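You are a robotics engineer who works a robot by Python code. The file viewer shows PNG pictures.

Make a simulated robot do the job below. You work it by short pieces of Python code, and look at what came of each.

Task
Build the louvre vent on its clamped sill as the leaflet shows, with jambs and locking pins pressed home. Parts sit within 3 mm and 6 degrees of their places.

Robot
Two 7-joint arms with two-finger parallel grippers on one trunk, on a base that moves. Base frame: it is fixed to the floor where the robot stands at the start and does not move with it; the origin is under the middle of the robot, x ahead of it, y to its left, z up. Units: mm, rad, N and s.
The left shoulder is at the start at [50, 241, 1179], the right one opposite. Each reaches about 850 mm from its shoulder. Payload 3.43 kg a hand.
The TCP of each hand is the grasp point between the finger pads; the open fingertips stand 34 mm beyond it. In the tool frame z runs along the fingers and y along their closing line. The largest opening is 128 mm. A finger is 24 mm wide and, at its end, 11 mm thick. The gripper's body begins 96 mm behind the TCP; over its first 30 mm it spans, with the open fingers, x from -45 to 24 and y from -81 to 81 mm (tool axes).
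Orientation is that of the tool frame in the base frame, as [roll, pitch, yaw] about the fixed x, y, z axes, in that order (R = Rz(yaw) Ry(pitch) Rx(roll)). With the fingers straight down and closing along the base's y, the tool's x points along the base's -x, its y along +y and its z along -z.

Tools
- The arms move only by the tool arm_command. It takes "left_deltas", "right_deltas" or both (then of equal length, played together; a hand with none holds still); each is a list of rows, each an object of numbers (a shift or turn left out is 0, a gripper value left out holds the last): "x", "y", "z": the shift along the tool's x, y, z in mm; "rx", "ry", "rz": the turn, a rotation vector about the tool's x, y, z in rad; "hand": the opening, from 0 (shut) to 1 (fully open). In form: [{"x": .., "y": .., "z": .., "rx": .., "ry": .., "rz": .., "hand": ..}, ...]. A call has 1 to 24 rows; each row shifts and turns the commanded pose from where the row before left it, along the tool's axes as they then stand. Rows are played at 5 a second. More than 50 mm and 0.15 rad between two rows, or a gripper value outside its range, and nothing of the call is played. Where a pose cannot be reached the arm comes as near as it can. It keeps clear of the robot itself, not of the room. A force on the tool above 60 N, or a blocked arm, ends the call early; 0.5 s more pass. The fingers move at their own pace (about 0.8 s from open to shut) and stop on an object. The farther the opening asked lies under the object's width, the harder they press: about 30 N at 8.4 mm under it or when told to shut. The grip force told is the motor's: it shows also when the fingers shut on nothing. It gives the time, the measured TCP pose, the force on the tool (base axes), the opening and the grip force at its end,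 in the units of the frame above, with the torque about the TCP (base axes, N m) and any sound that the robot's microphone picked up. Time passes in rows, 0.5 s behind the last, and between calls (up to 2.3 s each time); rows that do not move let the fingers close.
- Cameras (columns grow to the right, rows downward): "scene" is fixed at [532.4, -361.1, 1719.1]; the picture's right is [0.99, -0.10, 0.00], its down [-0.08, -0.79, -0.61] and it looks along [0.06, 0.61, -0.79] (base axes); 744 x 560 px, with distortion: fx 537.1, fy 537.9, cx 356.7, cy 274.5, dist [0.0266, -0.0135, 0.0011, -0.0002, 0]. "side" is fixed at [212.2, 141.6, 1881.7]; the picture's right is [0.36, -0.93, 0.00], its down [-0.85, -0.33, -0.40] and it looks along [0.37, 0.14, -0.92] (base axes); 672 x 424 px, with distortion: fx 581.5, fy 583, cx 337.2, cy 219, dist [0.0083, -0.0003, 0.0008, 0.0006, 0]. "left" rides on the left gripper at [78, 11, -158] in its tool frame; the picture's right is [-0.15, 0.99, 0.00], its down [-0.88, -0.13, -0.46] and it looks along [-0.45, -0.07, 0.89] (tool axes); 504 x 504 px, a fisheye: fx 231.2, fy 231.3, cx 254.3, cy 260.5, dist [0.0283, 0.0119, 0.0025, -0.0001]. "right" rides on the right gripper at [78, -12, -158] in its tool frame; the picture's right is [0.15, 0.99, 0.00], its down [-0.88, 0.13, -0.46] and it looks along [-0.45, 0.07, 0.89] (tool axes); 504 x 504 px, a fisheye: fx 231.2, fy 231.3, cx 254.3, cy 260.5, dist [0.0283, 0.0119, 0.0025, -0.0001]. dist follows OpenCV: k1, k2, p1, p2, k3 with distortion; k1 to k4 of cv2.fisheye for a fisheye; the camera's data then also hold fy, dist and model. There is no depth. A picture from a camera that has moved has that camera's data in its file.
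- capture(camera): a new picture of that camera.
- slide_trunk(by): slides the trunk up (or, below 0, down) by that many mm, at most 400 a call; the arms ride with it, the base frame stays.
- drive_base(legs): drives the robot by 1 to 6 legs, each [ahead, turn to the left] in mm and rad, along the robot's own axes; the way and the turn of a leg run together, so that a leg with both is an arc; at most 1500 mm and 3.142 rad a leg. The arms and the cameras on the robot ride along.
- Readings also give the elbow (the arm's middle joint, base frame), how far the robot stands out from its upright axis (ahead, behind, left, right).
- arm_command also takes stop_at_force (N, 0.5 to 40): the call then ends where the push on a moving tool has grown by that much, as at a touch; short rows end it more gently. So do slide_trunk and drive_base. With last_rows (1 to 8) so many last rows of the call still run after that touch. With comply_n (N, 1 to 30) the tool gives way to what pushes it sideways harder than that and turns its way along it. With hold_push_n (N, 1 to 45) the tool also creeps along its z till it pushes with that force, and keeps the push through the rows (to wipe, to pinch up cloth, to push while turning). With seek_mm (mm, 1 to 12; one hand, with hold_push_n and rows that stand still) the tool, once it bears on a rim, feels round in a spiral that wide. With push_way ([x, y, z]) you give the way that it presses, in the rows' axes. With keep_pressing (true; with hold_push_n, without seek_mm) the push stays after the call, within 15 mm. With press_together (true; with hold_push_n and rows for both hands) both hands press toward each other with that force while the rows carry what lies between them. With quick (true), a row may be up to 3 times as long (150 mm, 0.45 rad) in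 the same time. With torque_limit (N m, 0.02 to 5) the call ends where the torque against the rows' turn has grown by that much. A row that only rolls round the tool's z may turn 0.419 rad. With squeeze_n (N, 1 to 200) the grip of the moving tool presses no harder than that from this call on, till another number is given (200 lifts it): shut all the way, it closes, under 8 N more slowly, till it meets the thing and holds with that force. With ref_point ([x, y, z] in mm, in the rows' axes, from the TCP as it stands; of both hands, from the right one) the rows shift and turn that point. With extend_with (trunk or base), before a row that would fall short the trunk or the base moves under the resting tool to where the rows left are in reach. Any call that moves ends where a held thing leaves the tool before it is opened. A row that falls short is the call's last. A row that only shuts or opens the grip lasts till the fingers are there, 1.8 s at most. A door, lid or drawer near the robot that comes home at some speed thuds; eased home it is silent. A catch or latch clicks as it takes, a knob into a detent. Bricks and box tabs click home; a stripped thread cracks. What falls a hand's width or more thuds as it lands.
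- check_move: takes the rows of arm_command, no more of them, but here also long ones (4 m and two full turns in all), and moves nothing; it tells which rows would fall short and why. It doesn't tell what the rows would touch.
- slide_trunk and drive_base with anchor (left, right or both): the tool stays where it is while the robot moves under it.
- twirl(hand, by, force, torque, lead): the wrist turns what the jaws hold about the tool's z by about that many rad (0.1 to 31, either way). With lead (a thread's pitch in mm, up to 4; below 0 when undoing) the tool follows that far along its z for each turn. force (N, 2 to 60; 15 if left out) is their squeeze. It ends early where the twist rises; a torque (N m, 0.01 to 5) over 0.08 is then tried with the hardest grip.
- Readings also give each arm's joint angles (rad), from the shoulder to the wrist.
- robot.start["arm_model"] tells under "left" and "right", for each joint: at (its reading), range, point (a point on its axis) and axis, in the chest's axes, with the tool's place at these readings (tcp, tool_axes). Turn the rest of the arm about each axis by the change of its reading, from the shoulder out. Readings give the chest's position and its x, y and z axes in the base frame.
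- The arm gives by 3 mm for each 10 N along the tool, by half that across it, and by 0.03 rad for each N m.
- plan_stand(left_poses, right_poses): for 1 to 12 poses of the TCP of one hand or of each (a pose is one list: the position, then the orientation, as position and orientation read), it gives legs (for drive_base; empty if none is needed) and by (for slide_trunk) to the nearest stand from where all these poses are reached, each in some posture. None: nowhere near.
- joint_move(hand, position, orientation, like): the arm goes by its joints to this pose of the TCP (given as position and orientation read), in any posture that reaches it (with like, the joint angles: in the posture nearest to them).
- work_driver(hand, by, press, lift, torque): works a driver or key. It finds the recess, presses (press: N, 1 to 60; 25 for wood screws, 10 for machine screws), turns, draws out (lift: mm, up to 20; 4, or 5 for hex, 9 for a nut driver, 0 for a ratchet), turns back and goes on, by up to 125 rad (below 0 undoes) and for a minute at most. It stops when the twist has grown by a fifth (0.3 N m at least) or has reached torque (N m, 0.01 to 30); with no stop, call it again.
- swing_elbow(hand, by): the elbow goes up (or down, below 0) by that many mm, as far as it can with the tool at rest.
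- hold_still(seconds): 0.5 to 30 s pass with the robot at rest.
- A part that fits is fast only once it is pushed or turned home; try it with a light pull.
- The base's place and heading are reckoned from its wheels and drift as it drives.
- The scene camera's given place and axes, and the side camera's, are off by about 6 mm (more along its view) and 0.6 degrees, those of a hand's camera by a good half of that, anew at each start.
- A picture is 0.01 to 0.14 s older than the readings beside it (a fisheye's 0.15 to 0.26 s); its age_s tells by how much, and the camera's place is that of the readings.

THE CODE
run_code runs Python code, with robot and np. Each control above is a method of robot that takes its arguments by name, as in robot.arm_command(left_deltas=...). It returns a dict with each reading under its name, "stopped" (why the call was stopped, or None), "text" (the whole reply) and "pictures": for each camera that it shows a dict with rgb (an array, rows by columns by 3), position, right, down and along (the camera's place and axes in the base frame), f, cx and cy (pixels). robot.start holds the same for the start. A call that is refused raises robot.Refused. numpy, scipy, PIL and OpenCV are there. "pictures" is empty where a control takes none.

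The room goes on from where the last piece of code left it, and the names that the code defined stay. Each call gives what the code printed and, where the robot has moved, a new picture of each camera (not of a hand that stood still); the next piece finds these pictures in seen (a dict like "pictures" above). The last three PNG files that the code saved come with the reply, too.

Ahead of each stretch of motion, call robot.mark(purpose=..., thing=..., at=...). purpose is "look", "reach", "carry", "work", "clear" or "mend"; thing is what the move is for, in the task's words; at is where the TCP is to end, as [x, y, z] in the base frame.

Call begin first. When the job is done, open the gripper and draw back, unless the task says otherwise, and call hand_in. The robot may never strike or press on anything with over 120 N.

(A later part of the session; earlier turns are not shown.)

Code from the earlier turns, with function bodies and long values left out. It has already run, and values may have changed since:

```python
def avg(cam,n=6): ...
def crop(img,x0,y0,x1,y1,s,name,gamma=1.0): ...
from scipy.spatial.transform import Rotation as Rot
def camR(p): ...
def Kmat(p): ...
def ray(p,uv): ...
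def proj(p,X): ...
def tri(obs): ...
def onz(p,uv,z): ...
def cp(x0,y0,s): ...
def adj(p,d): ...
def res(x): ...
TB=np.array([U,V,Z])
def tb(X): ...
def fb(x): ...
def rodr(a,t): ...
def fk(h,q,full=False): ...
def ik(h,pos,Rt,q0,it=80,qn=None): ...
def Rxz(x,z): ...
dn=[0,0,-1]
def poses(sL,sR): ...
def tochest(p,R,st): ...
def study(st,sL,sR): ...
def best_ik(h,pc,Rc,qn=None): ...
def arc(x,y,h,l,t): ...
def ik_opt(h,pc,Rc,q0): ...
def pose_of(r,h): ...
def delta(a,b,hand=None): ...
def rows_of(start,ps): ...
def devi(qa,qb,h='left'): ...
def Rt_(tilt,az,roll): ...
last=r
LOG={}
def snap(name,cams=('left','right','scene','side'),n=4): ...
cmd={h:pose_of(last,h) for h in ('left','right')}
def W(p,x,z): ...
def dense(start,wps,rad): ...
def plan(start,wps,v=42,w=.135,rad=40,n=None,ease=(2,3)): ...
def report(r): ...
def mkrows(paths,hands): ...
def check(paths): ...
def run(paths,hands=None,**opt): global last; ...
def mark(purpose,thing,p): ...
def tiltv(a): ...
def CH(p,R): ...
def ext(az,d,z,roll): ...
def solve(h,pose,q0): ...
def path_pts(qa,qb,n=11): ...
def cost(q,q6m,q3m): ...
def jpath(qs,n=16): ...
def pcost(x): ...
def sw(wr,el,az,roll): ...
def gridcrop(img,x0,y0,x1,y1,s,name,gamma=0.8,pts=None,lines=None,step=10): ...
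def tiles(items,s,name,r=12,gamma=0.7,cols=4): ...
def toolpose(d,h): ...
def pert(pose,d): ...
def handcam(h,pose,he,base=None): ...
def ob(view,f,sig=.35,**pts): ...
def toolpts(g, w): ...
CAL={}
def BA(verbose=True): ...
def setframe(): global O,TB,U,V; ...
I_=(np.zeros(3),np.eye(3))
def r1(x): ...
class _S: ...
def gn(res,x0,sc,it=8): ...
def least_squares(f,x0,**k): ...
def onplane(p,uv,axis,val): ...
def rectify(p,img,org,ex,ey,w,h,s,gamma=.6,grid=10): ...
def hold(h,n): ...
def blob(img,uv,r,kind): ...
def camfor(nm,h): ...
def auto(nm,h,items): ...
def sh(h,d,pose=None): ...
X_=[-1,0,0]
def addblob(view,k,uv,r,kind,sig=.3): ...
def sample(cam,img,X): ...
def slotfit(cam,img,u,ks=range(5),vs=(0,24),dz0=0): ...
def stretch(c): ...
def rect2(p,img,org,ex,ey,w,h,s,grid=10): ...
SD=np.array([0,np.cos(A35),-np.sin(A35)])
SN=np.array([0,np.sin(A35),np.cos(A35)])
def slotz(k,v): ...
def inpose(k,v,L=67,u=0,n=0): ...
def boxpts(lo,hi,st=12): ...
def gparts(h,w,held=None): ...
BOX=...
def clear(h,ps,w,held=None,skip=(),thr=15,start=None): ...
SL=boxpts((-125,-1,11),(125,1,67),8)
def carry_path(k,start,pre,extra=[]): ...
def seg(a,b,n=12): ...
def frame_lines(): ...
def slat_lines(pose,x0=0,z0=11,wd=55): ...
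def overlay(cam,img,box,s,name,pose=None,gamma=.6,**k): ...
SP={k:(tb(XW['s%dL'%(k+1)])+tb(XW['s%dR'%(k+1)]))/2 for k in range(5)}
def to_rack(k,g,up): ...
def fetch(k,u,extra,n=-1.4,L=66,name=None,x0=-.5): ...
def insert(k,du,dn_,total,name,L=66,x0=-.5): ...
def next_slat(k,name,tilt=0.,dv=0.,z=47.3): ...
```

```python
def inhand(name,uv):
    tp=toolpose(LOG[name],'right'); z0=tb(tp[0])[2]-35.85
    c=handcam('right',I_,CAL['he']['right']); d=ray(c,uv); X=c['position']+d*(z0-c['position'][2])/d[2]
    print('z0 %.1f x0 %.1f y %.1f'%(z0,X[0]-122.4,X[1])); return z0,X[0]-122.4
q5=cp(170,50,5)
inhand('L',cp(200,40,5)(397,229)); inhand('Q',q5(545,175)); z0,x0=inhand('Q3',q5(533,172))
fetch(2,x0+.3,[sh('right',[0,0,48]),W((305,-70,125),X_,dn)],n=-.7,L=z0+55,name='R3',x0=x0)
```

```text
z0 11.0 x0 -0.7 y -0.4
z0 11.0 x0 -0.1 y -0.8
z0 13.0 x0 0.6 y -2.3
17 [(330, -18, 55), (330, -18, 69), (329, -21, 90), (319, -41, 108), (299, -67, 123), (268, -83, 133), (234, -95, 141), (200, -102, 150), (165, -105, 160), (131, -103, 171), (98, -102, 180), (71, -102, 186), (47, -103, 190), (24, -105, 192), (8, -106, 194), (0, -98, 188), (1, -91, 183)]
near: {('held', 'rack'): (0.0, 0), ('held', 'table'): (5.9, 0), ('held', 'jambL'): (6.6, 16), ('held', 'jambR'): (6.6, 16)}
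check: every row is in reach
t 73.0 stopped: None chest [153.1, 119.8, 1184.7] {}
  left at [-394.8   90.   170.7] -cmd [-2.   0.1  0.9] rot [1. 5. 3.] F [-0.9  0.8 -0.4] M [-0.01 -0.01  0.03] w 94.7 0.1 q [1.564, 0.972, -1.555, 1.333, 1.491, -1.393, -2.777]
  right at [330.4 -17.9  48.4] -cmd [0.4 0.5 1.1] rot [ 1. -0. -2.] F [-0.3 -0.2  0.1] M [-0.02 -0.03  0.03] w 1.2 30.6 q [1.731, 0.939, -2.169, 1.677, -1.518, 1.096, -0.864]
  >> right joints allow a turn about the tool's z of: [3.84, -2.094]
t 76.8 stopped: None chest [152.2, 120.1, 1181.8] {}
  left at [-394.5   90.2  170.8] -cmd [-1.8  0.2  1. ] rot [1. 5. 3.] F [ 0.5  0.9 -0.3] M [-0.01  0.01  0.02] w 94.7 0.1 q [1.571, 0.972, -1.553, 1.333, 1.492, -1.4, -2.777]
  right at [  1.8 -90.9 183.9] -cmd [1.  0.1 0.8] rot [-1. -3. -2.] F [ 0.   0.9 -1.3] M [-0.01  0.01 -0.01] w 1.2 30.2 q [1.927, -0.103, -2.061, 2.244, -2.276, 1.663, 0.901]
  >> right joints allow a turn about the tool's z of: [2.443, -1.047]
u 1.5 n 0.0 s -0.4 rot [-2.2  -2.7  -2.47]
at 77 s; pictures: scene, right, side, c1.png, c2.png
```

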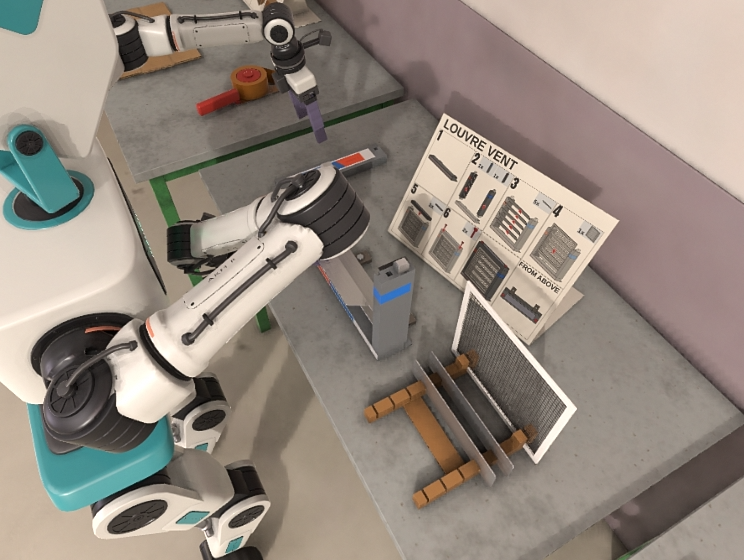

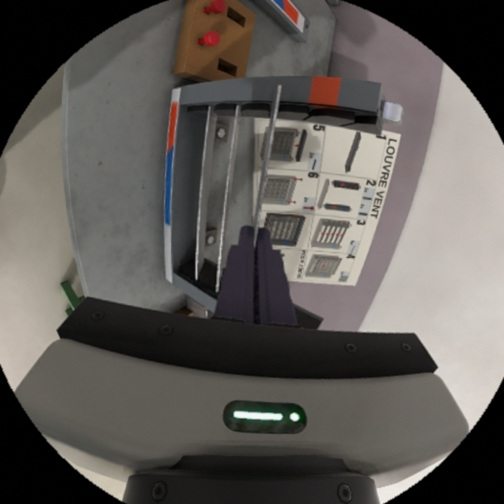

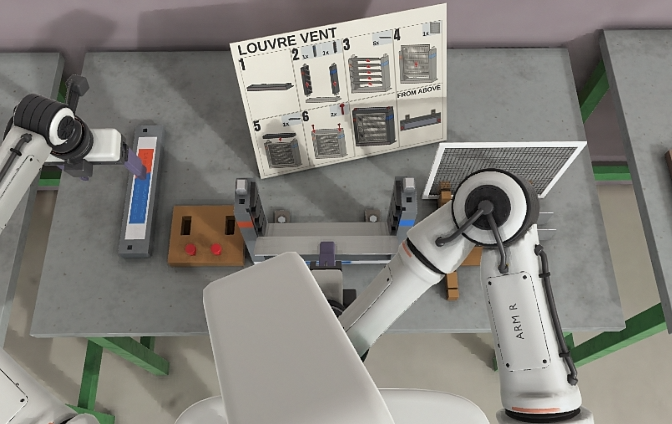

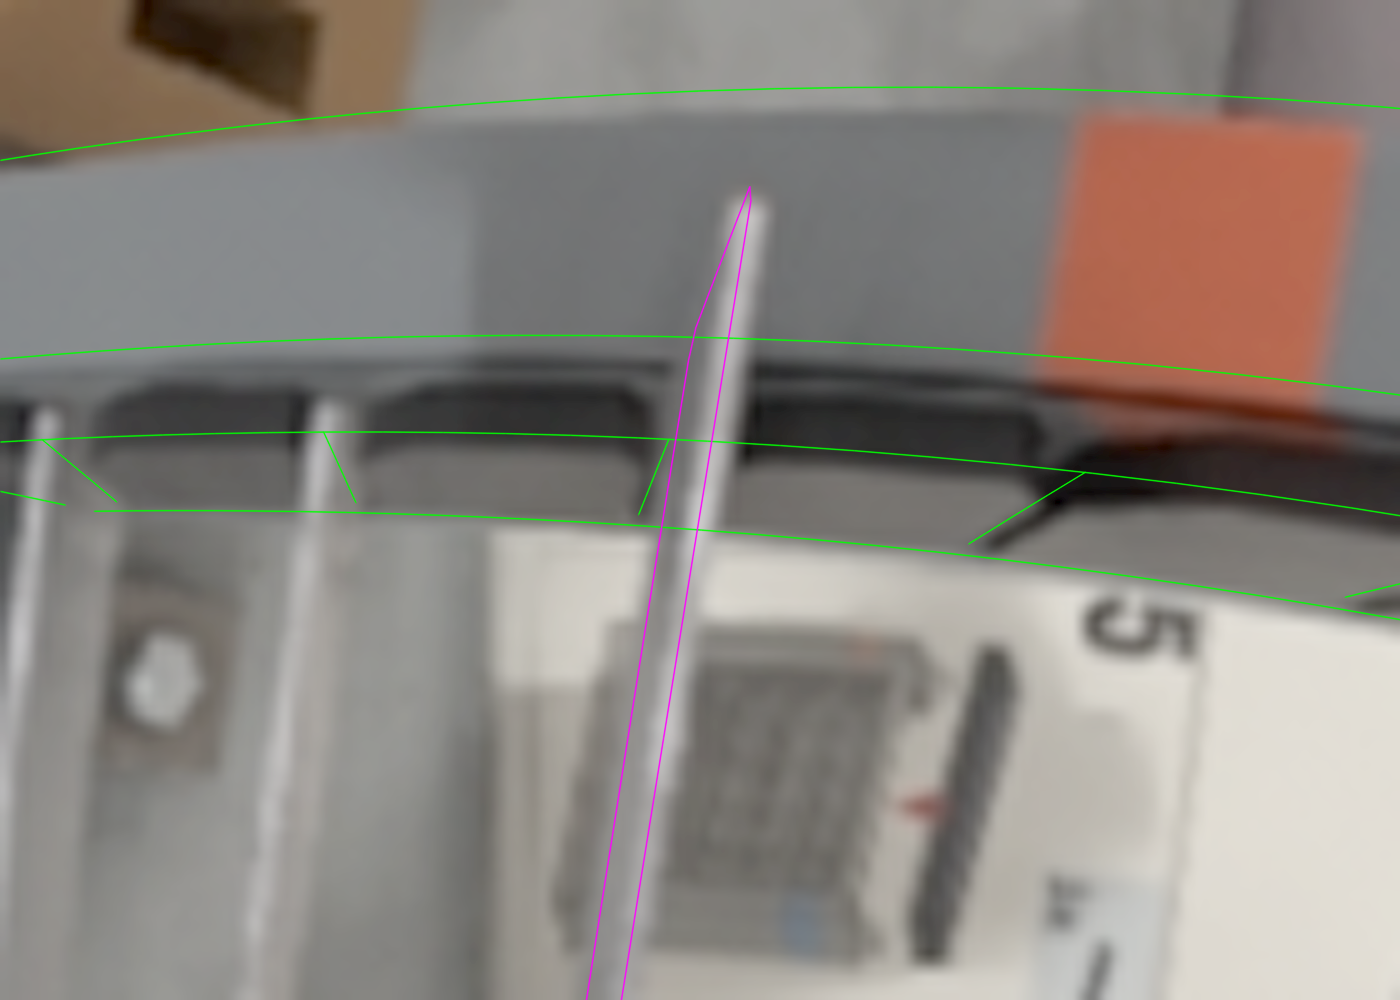

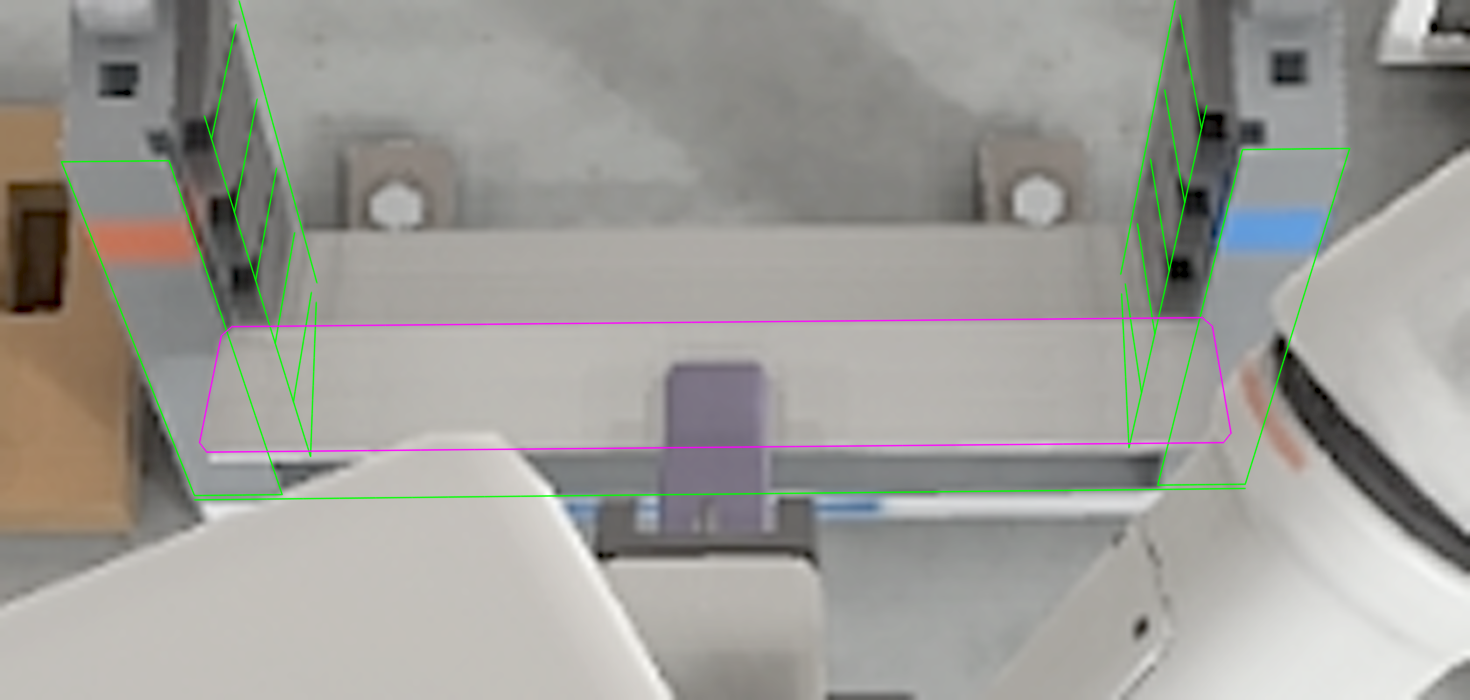

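```python
r=insert(2,-.2,.2,79.5,'S3',L=z0+55,x0=x0)
```

```text
t 80.9 stopped: None chest [151.2, 118.6, 1185.1] {}
  left at [-394.7   89.7  171.1] -cmd [-1.9 -0.3  1.3] rot [1. 5. 3.] F [ 0.2  0.3 -0.6] M [-0.01 -0.02  0.01] w 94.7 0.1 q [1.564, 0.972, -1.555, 1.333, 1.491, -1.393, -2.777]
  right at [  0.5 -27.3 138.6] -cmd [-0.1 -1.4  1. ] rot [-2. -1.  1.] F [ 2.1 -3.1  1.8] M [-0.    0.08  0.08] w 1.2 30.3 q [1.847, -0.072, -2.224, 2.051, -2.435, 1.478, 0.836]
  >> right joints allow a turn about the tool's z of: [2.618, -0.873]
u -0.4 n -0.1 s 1.7 F along -3.553391640021612
at 81 s; pictures: scene, right, side, c1.png
```

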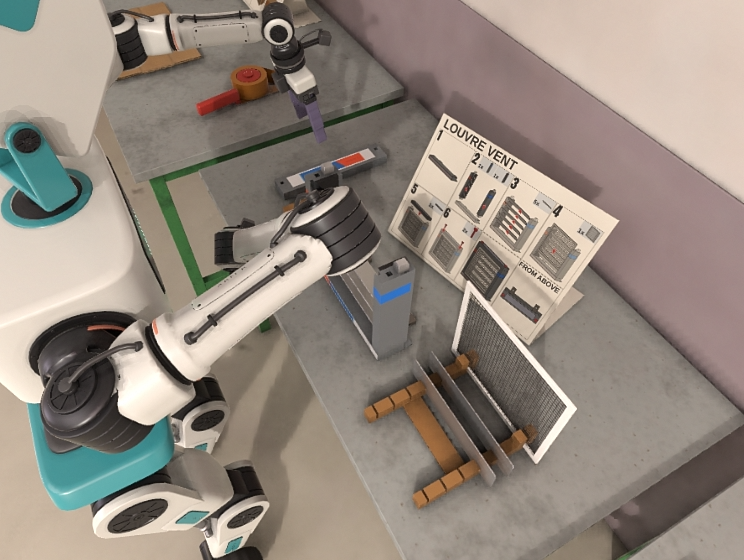

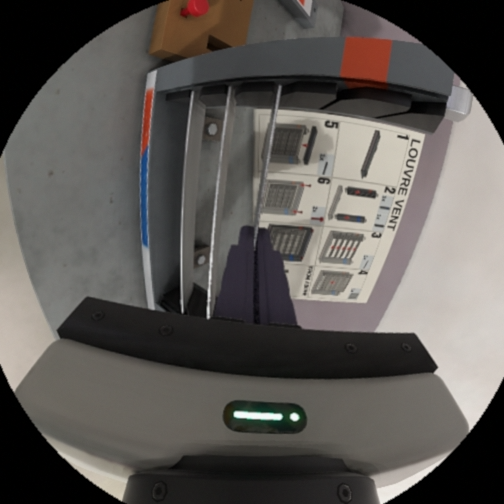

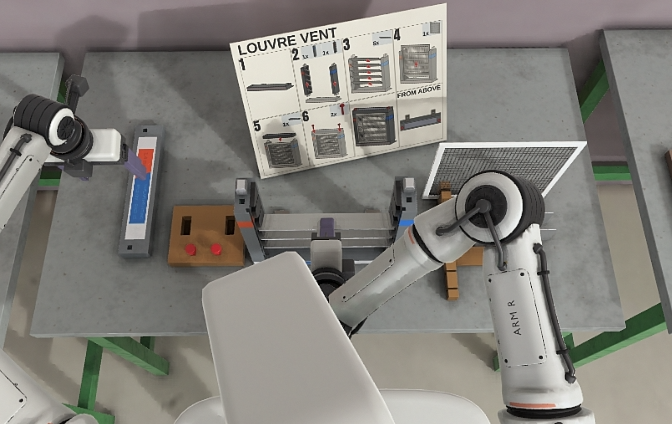

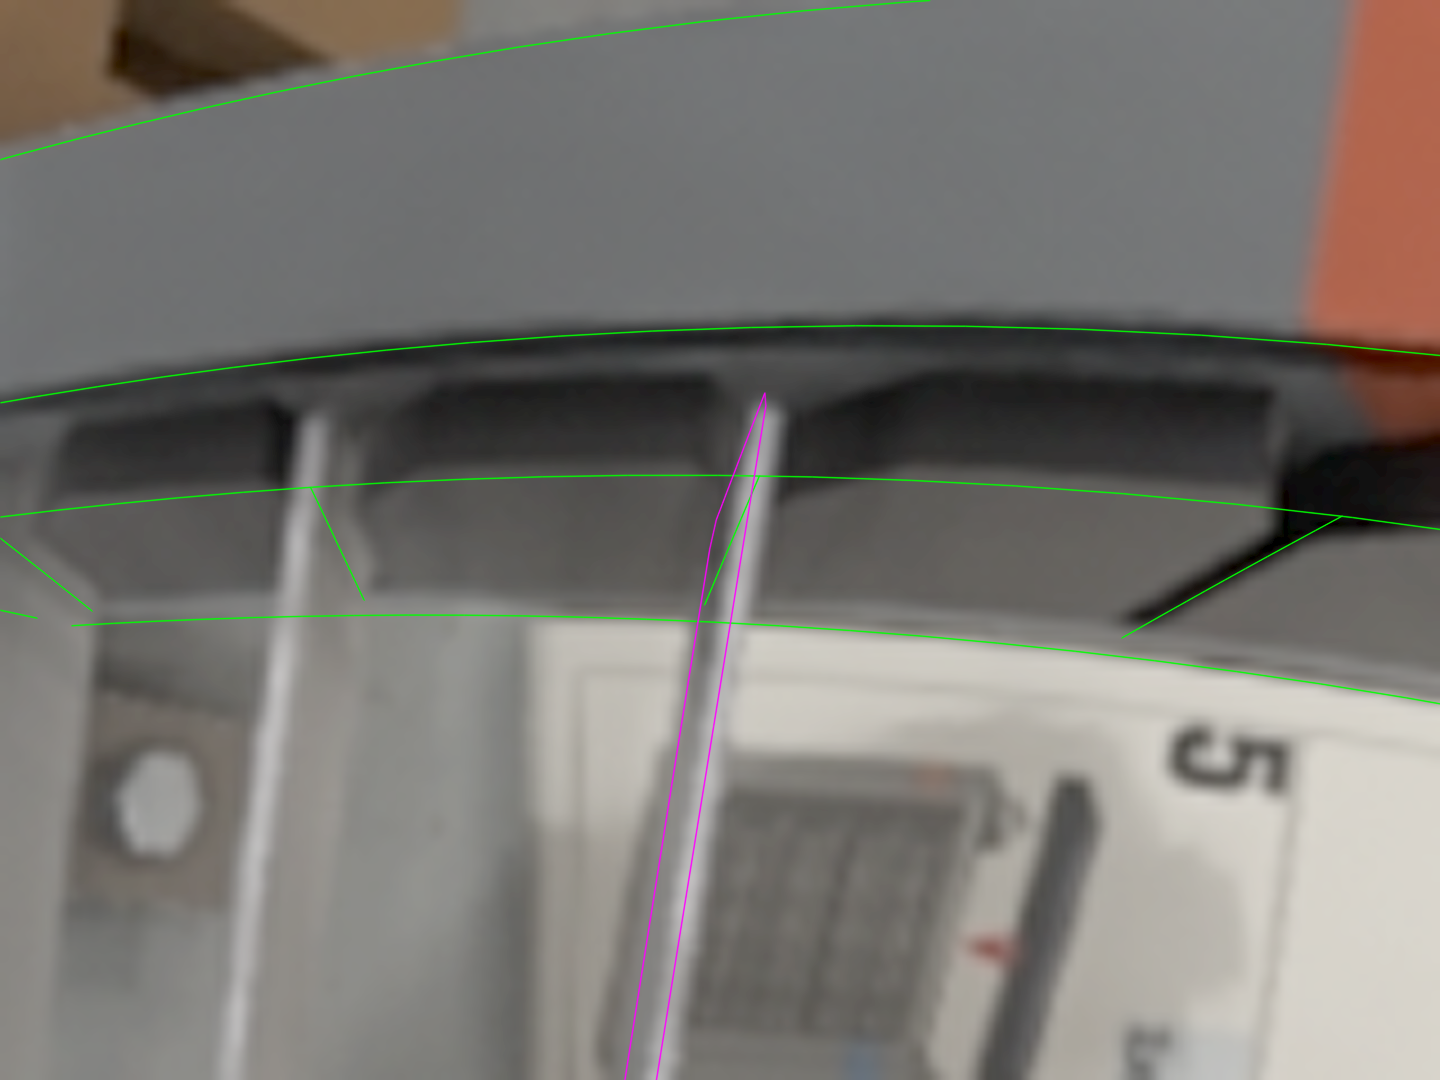

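```python
next_slat(3,'Q4',dv=-.7)
gridcrop(LOG['Q4']['side']['rgb'],410,130,600,310,7,'c3.png',.8)
```

```text
17 [(1, -37, 145), (1, -59, 160), (17, -81, 174), (39, -87, 174), (63, -93, 174), (91, -99, 173), (126, -102, 168), (166, -105, 161), (205, -102, 154), (240, -86, 144), (270, -63, 134), (299, -37, 124), (321, -5, 114), (330, 16, 95), (330, 17, 71), (330, 17, 55), (330, 17, 47)]
near: {('fing', 'slat4'): (8.7, 16), ('fing', 'slat5'): (9.7, 16), ('fing', 'rack'): (12.3, 16)}
check: every row is in reach
t 82.1 stopped: None chest [151.6, 119.0, 1185.0] {}
  left at [-394.8   90.   170.7] -cmd [-2.   0.1  0.9] rot [1. 5. 3.] F [-0.9 -0.1 -0.4] M [-0.   -0.03 -0.01] w 94.7 0.0 q [1.564, 0.972, -1.555, 1.333, 1.491, -1.393, -2.777]
  right at [  0.6 -27.3 138.6] -cmd [-0.  -1.5  1. ] rot [-0. -0.  1.] F [ 0.2 -0.5  0.1] M [ 0.01 -0.    0.02] w 19.2 0.0 q [1.847, -0.072, -2.224, 2.053, -2.435, 1.48, 0.838]
  >> right joints allow a turn about the tool's z of: [2.618, -0.873]
t 85.8 stopped: None chest [151.7, 119.0, 1185.1] {}
  left at [-394.7   90.1  170.7] -cmd [-2.   0.2  0.9] rot [1. 5. 3.] F [-0.6  0.6 -0.6] M [-0.01 -0.02 -0.04] w 94.7 0.0 q [1.564, 0.972, -1.555, 1.333, 1.491, -1.393, -2.777]
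  right at [330.   18.7  47.8] -cmd [-0.3  1.4  0.5] rot [-2. -3. -2.] F [-0.5  0.6  0.5] M [ 0.01 -0.03  0.01] w 19.2 0.0 q [1.712, 0.834, -2.171, 1.504, -1.429, 1.089, -0.955]
  >> right joints allow a turn about the tool's z of: [4.014, -1.92]
at 86 s; pictures: scene, right, side, c1.png, c2.png, c3.png
```

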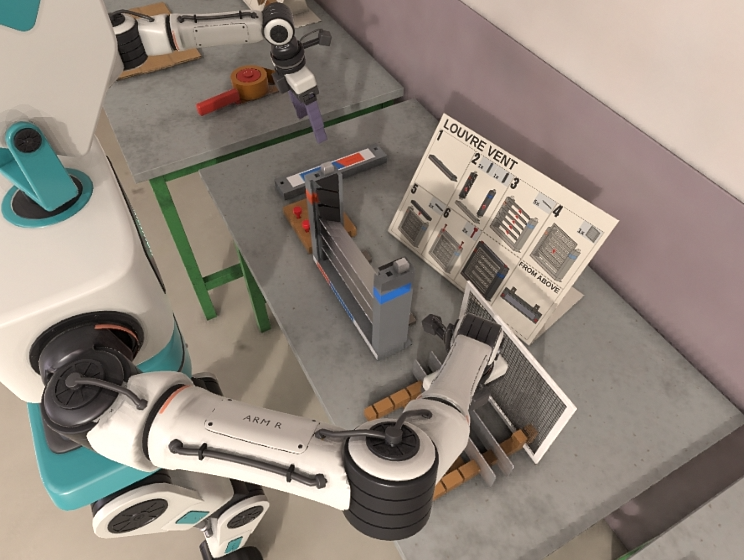

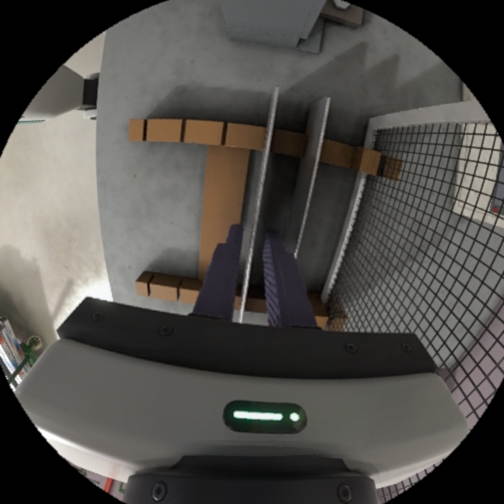

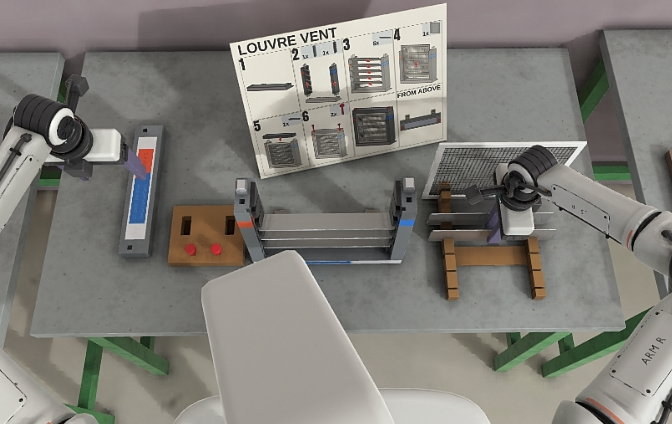

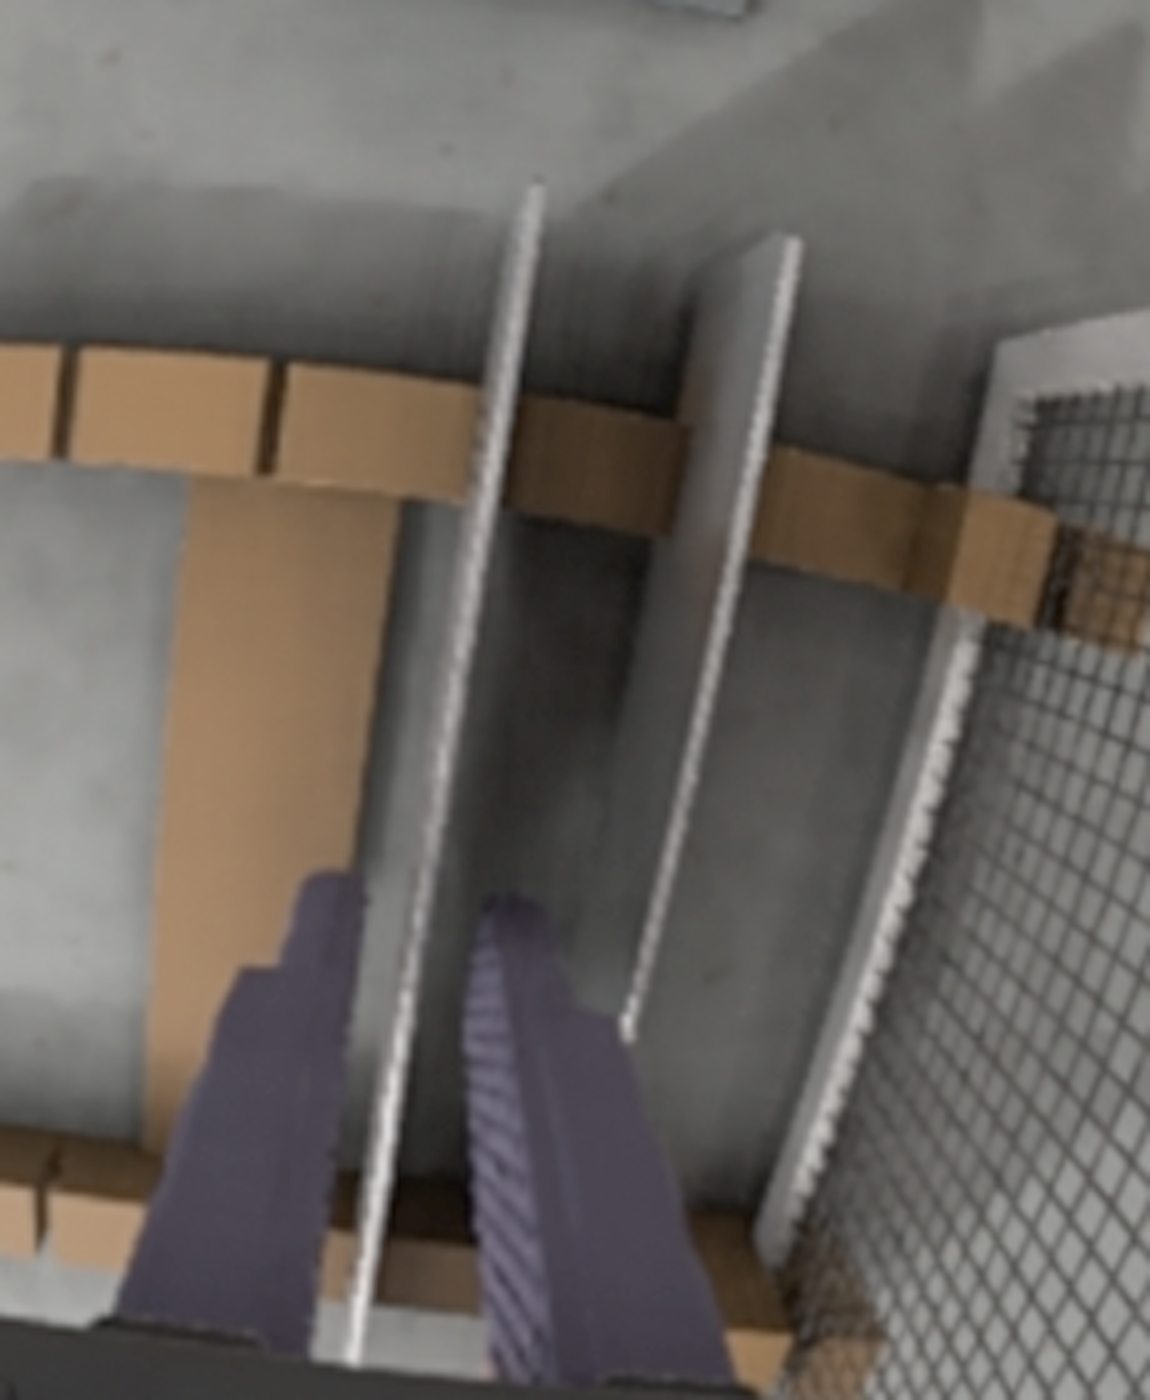

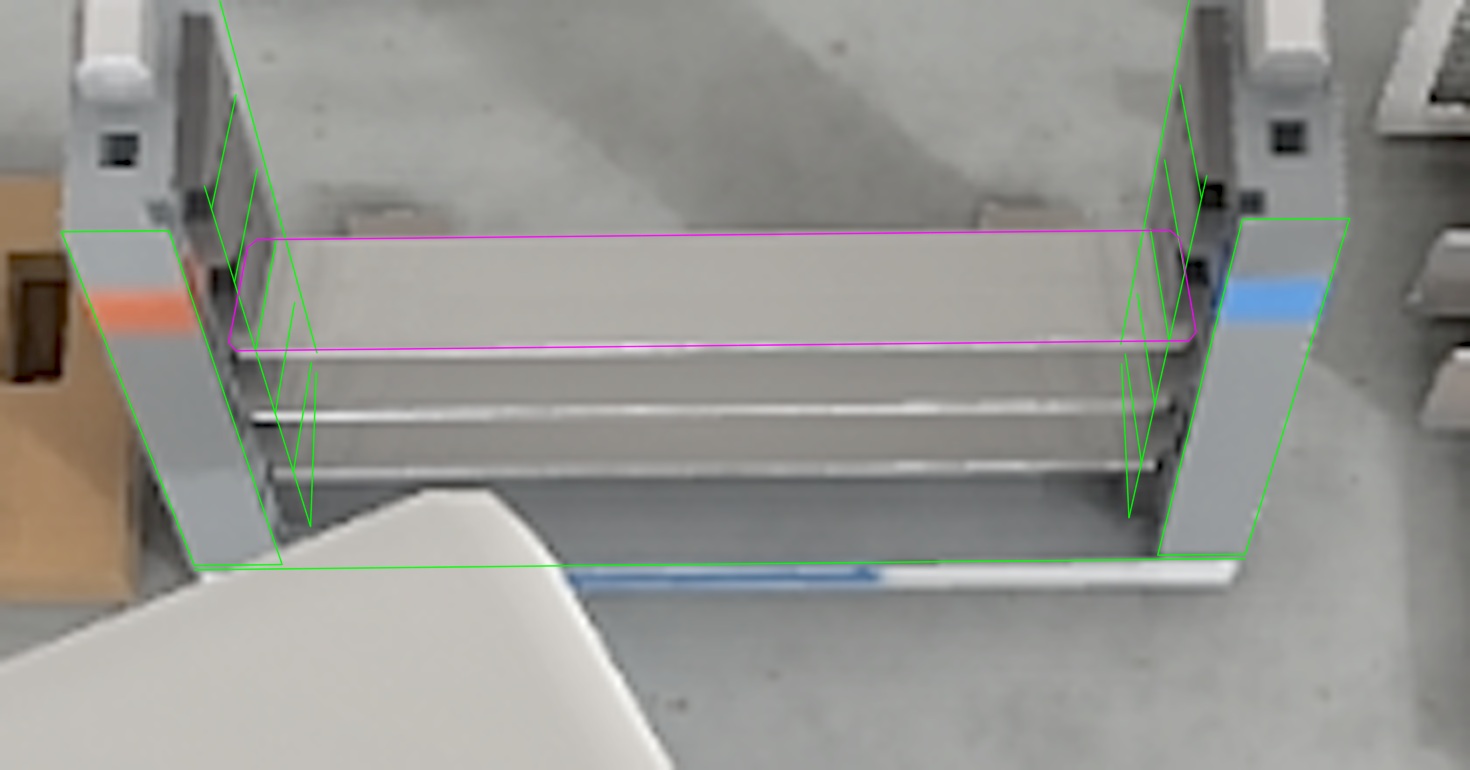

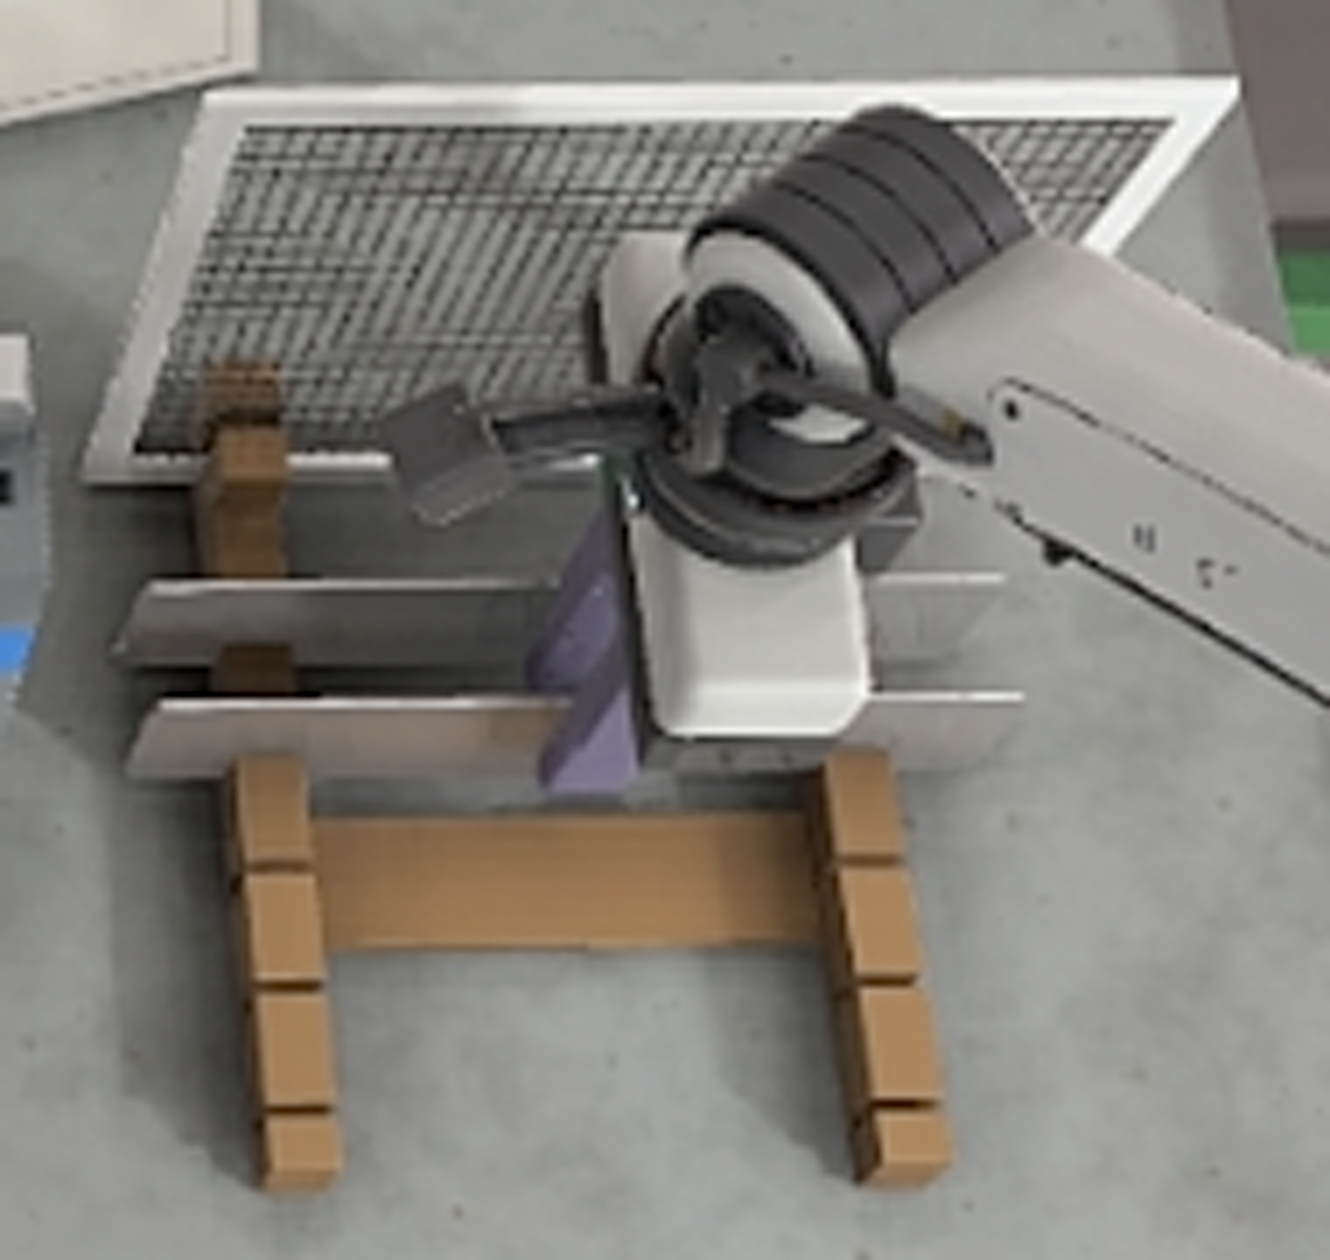

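```python
z0,x0=inhand('Q4',q5(536,183))
fetch(3,x0+.3,[sh('right',[0,0,48]),W((310,-65,135),X_,dn)],n=-.6,L=z0+55,name='R4',x0=x0)
```

```text
z0 12.0 x0 -1.2 y -1.7
18 [(330, 17, 55), (330, 17, 69), (329, 14, 91), (324, -9, 108), (315, -41, 123), (295, -67, 138), (264, -83, 149), (231, -95, 159), (197, -102, 172), (164, -105, 186), (131, -103, 202), (98, -102, 217), (71, -102, 226), (46, -103, 231), (24, -105, 235), (7, -106, 238), (-1, -98, 232), (-1, -90, 227)]
near: {('held', 'rack'): (0.0, 0), ('held', 'table'): (6.0, 0), ('held', 'jambL'): (5.7, 17), ('held', 'jambR'): (5.7, 17)}
check: every row is in reach
t 86.4 stopped: None chest [151.5, 119.0, 1185.1] {}
  left at [-394.8   90.   170.7] -cmd [-2.   0.   0.9] rot [1. 5. 3.] F [ 0.2 -0.1  0.4] M [0.02 0.05 0.  ] w 94.7 0.0 q [1.564, 0.972, -1.555, 1.333, 1.491, -1.393, -2.777]
  right at [330.1  18.3  47.9] -cmd [-0.2  1.1  0.6] rot [-2. -3. -2.] F [ 0.7 -0.2 -0.1] M [-0.03 -0.01  0.02] w 1.4 30.1 q [1.714, 0.834, -2.171, 1.506, -1.429, 1.089, -0.955]
  >> right joints allow a turn about the tool's z of: [4.014, -1.92]
t 90.4 stopped: None chest [151.7, 119.0, 1184.8] {}
  left at [-394.7   90.1  170.7] -cmd [-2.   0.2  0.9] rot [1. 5. 3.] F [-0.4 -0.  -0.1] M [-0.01  0.01 -0.03] w 94.7 0.0 q [1.566, 0.972, -1.555, 1.333, 1.491, -1.395, -2.777]
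  right at [ -1.9 -89.3 226.1] -cmd [-1.   0.9 -0.5] rot [ 7. -1. -2.] F [ 0.1 -0.4 -0.5] M [ 0.    0.03 -0.05] w 1.3 30.3 q [2.101, -0.096, -2.002, 2.265, -2.136, 1.58, 0.89]
  >> right joints allow a turn about the tool's z of: [2.443, -1.222]
u -2.2 n -0.1 s 0.7 rot [ 6.22 -0.75 -2.57]
at 90 s; pictures: scene, right, side, c1.png, c2.png
```

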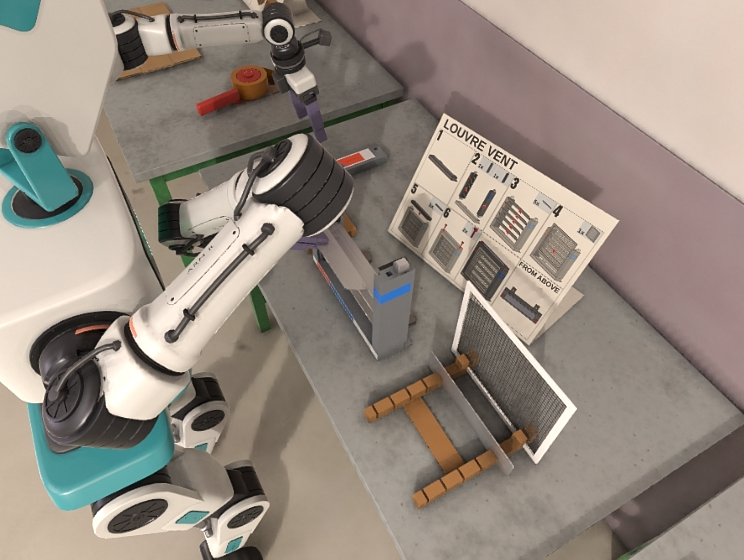

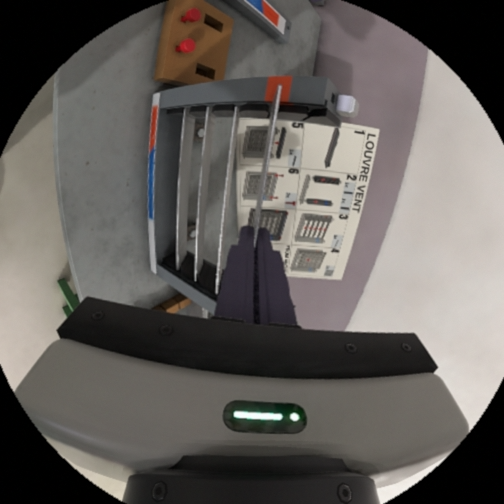

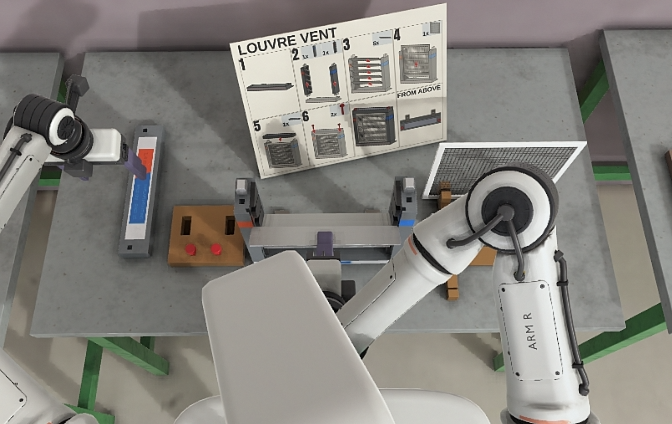

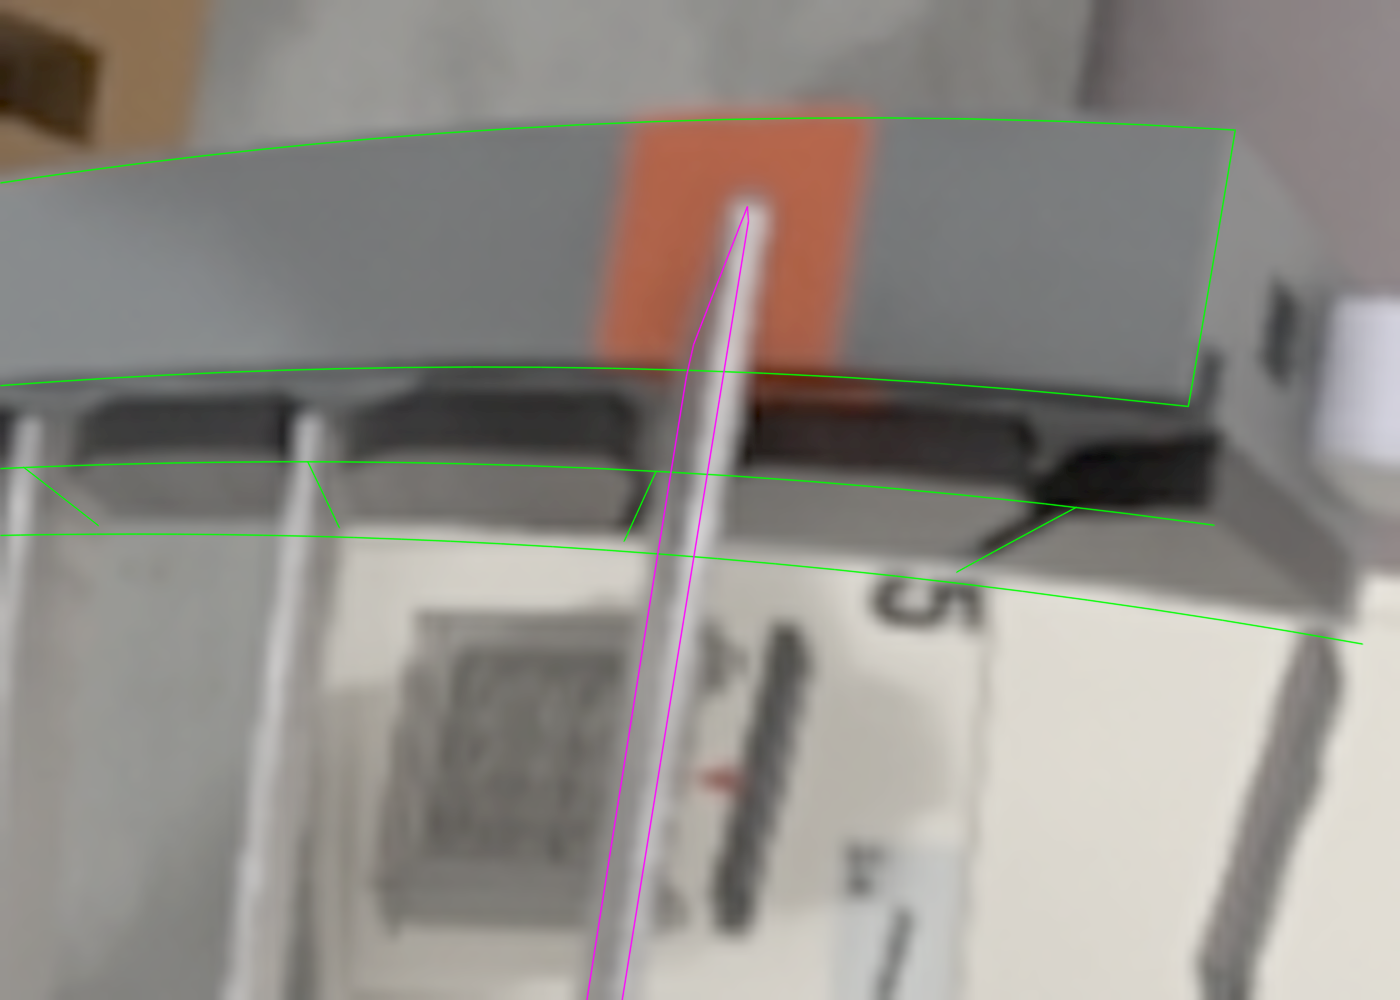

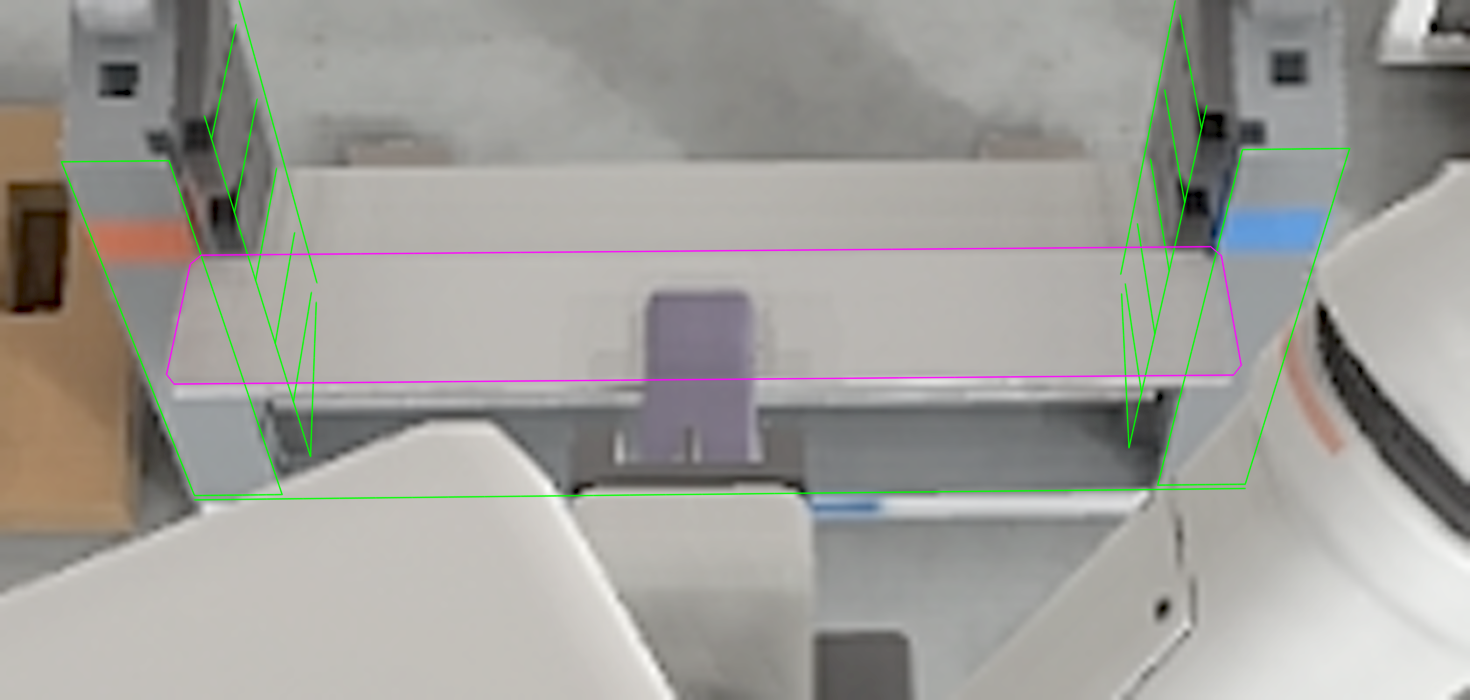

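```python
r=insert(3,-.2,-.5,79.0,'S4',L=z0+55,x0=x0)
```

```text
t 94.6 stopped: None chest [152.2, 119.8, 1185.3] {}
  left at [-394.7   89.7  171.1] -cmd [-1.9 -0.3  1.3] rot [1. 5. 3.] F [-0.7  0.6  0.4] M [-0.04  0.03  0.02] w 94.7 0.0 q [1.564, 0.972, -1.557, 1.333, 1.489, -1.391, -2.777]
  right at [ -2.2 -26.5 180.9] -cmd [-1.  -0.7  0. ] rot [ 7. -1. -2.] F [ 1.3 -3.   4.7] M [ 0.01 -0.04  0.01] w 1.3 29.8 q [2.005, -0.077, -2.185, 2.094, -2.309, 1.422, 0.833]
  >> right joints allow a turn about the tool's z of: [2.793, -0.873]
u -2.0 n -0.5 s 2.2 F along -5.132965897143752
at 95 s; pictures: scene, right, side, c1.png
```

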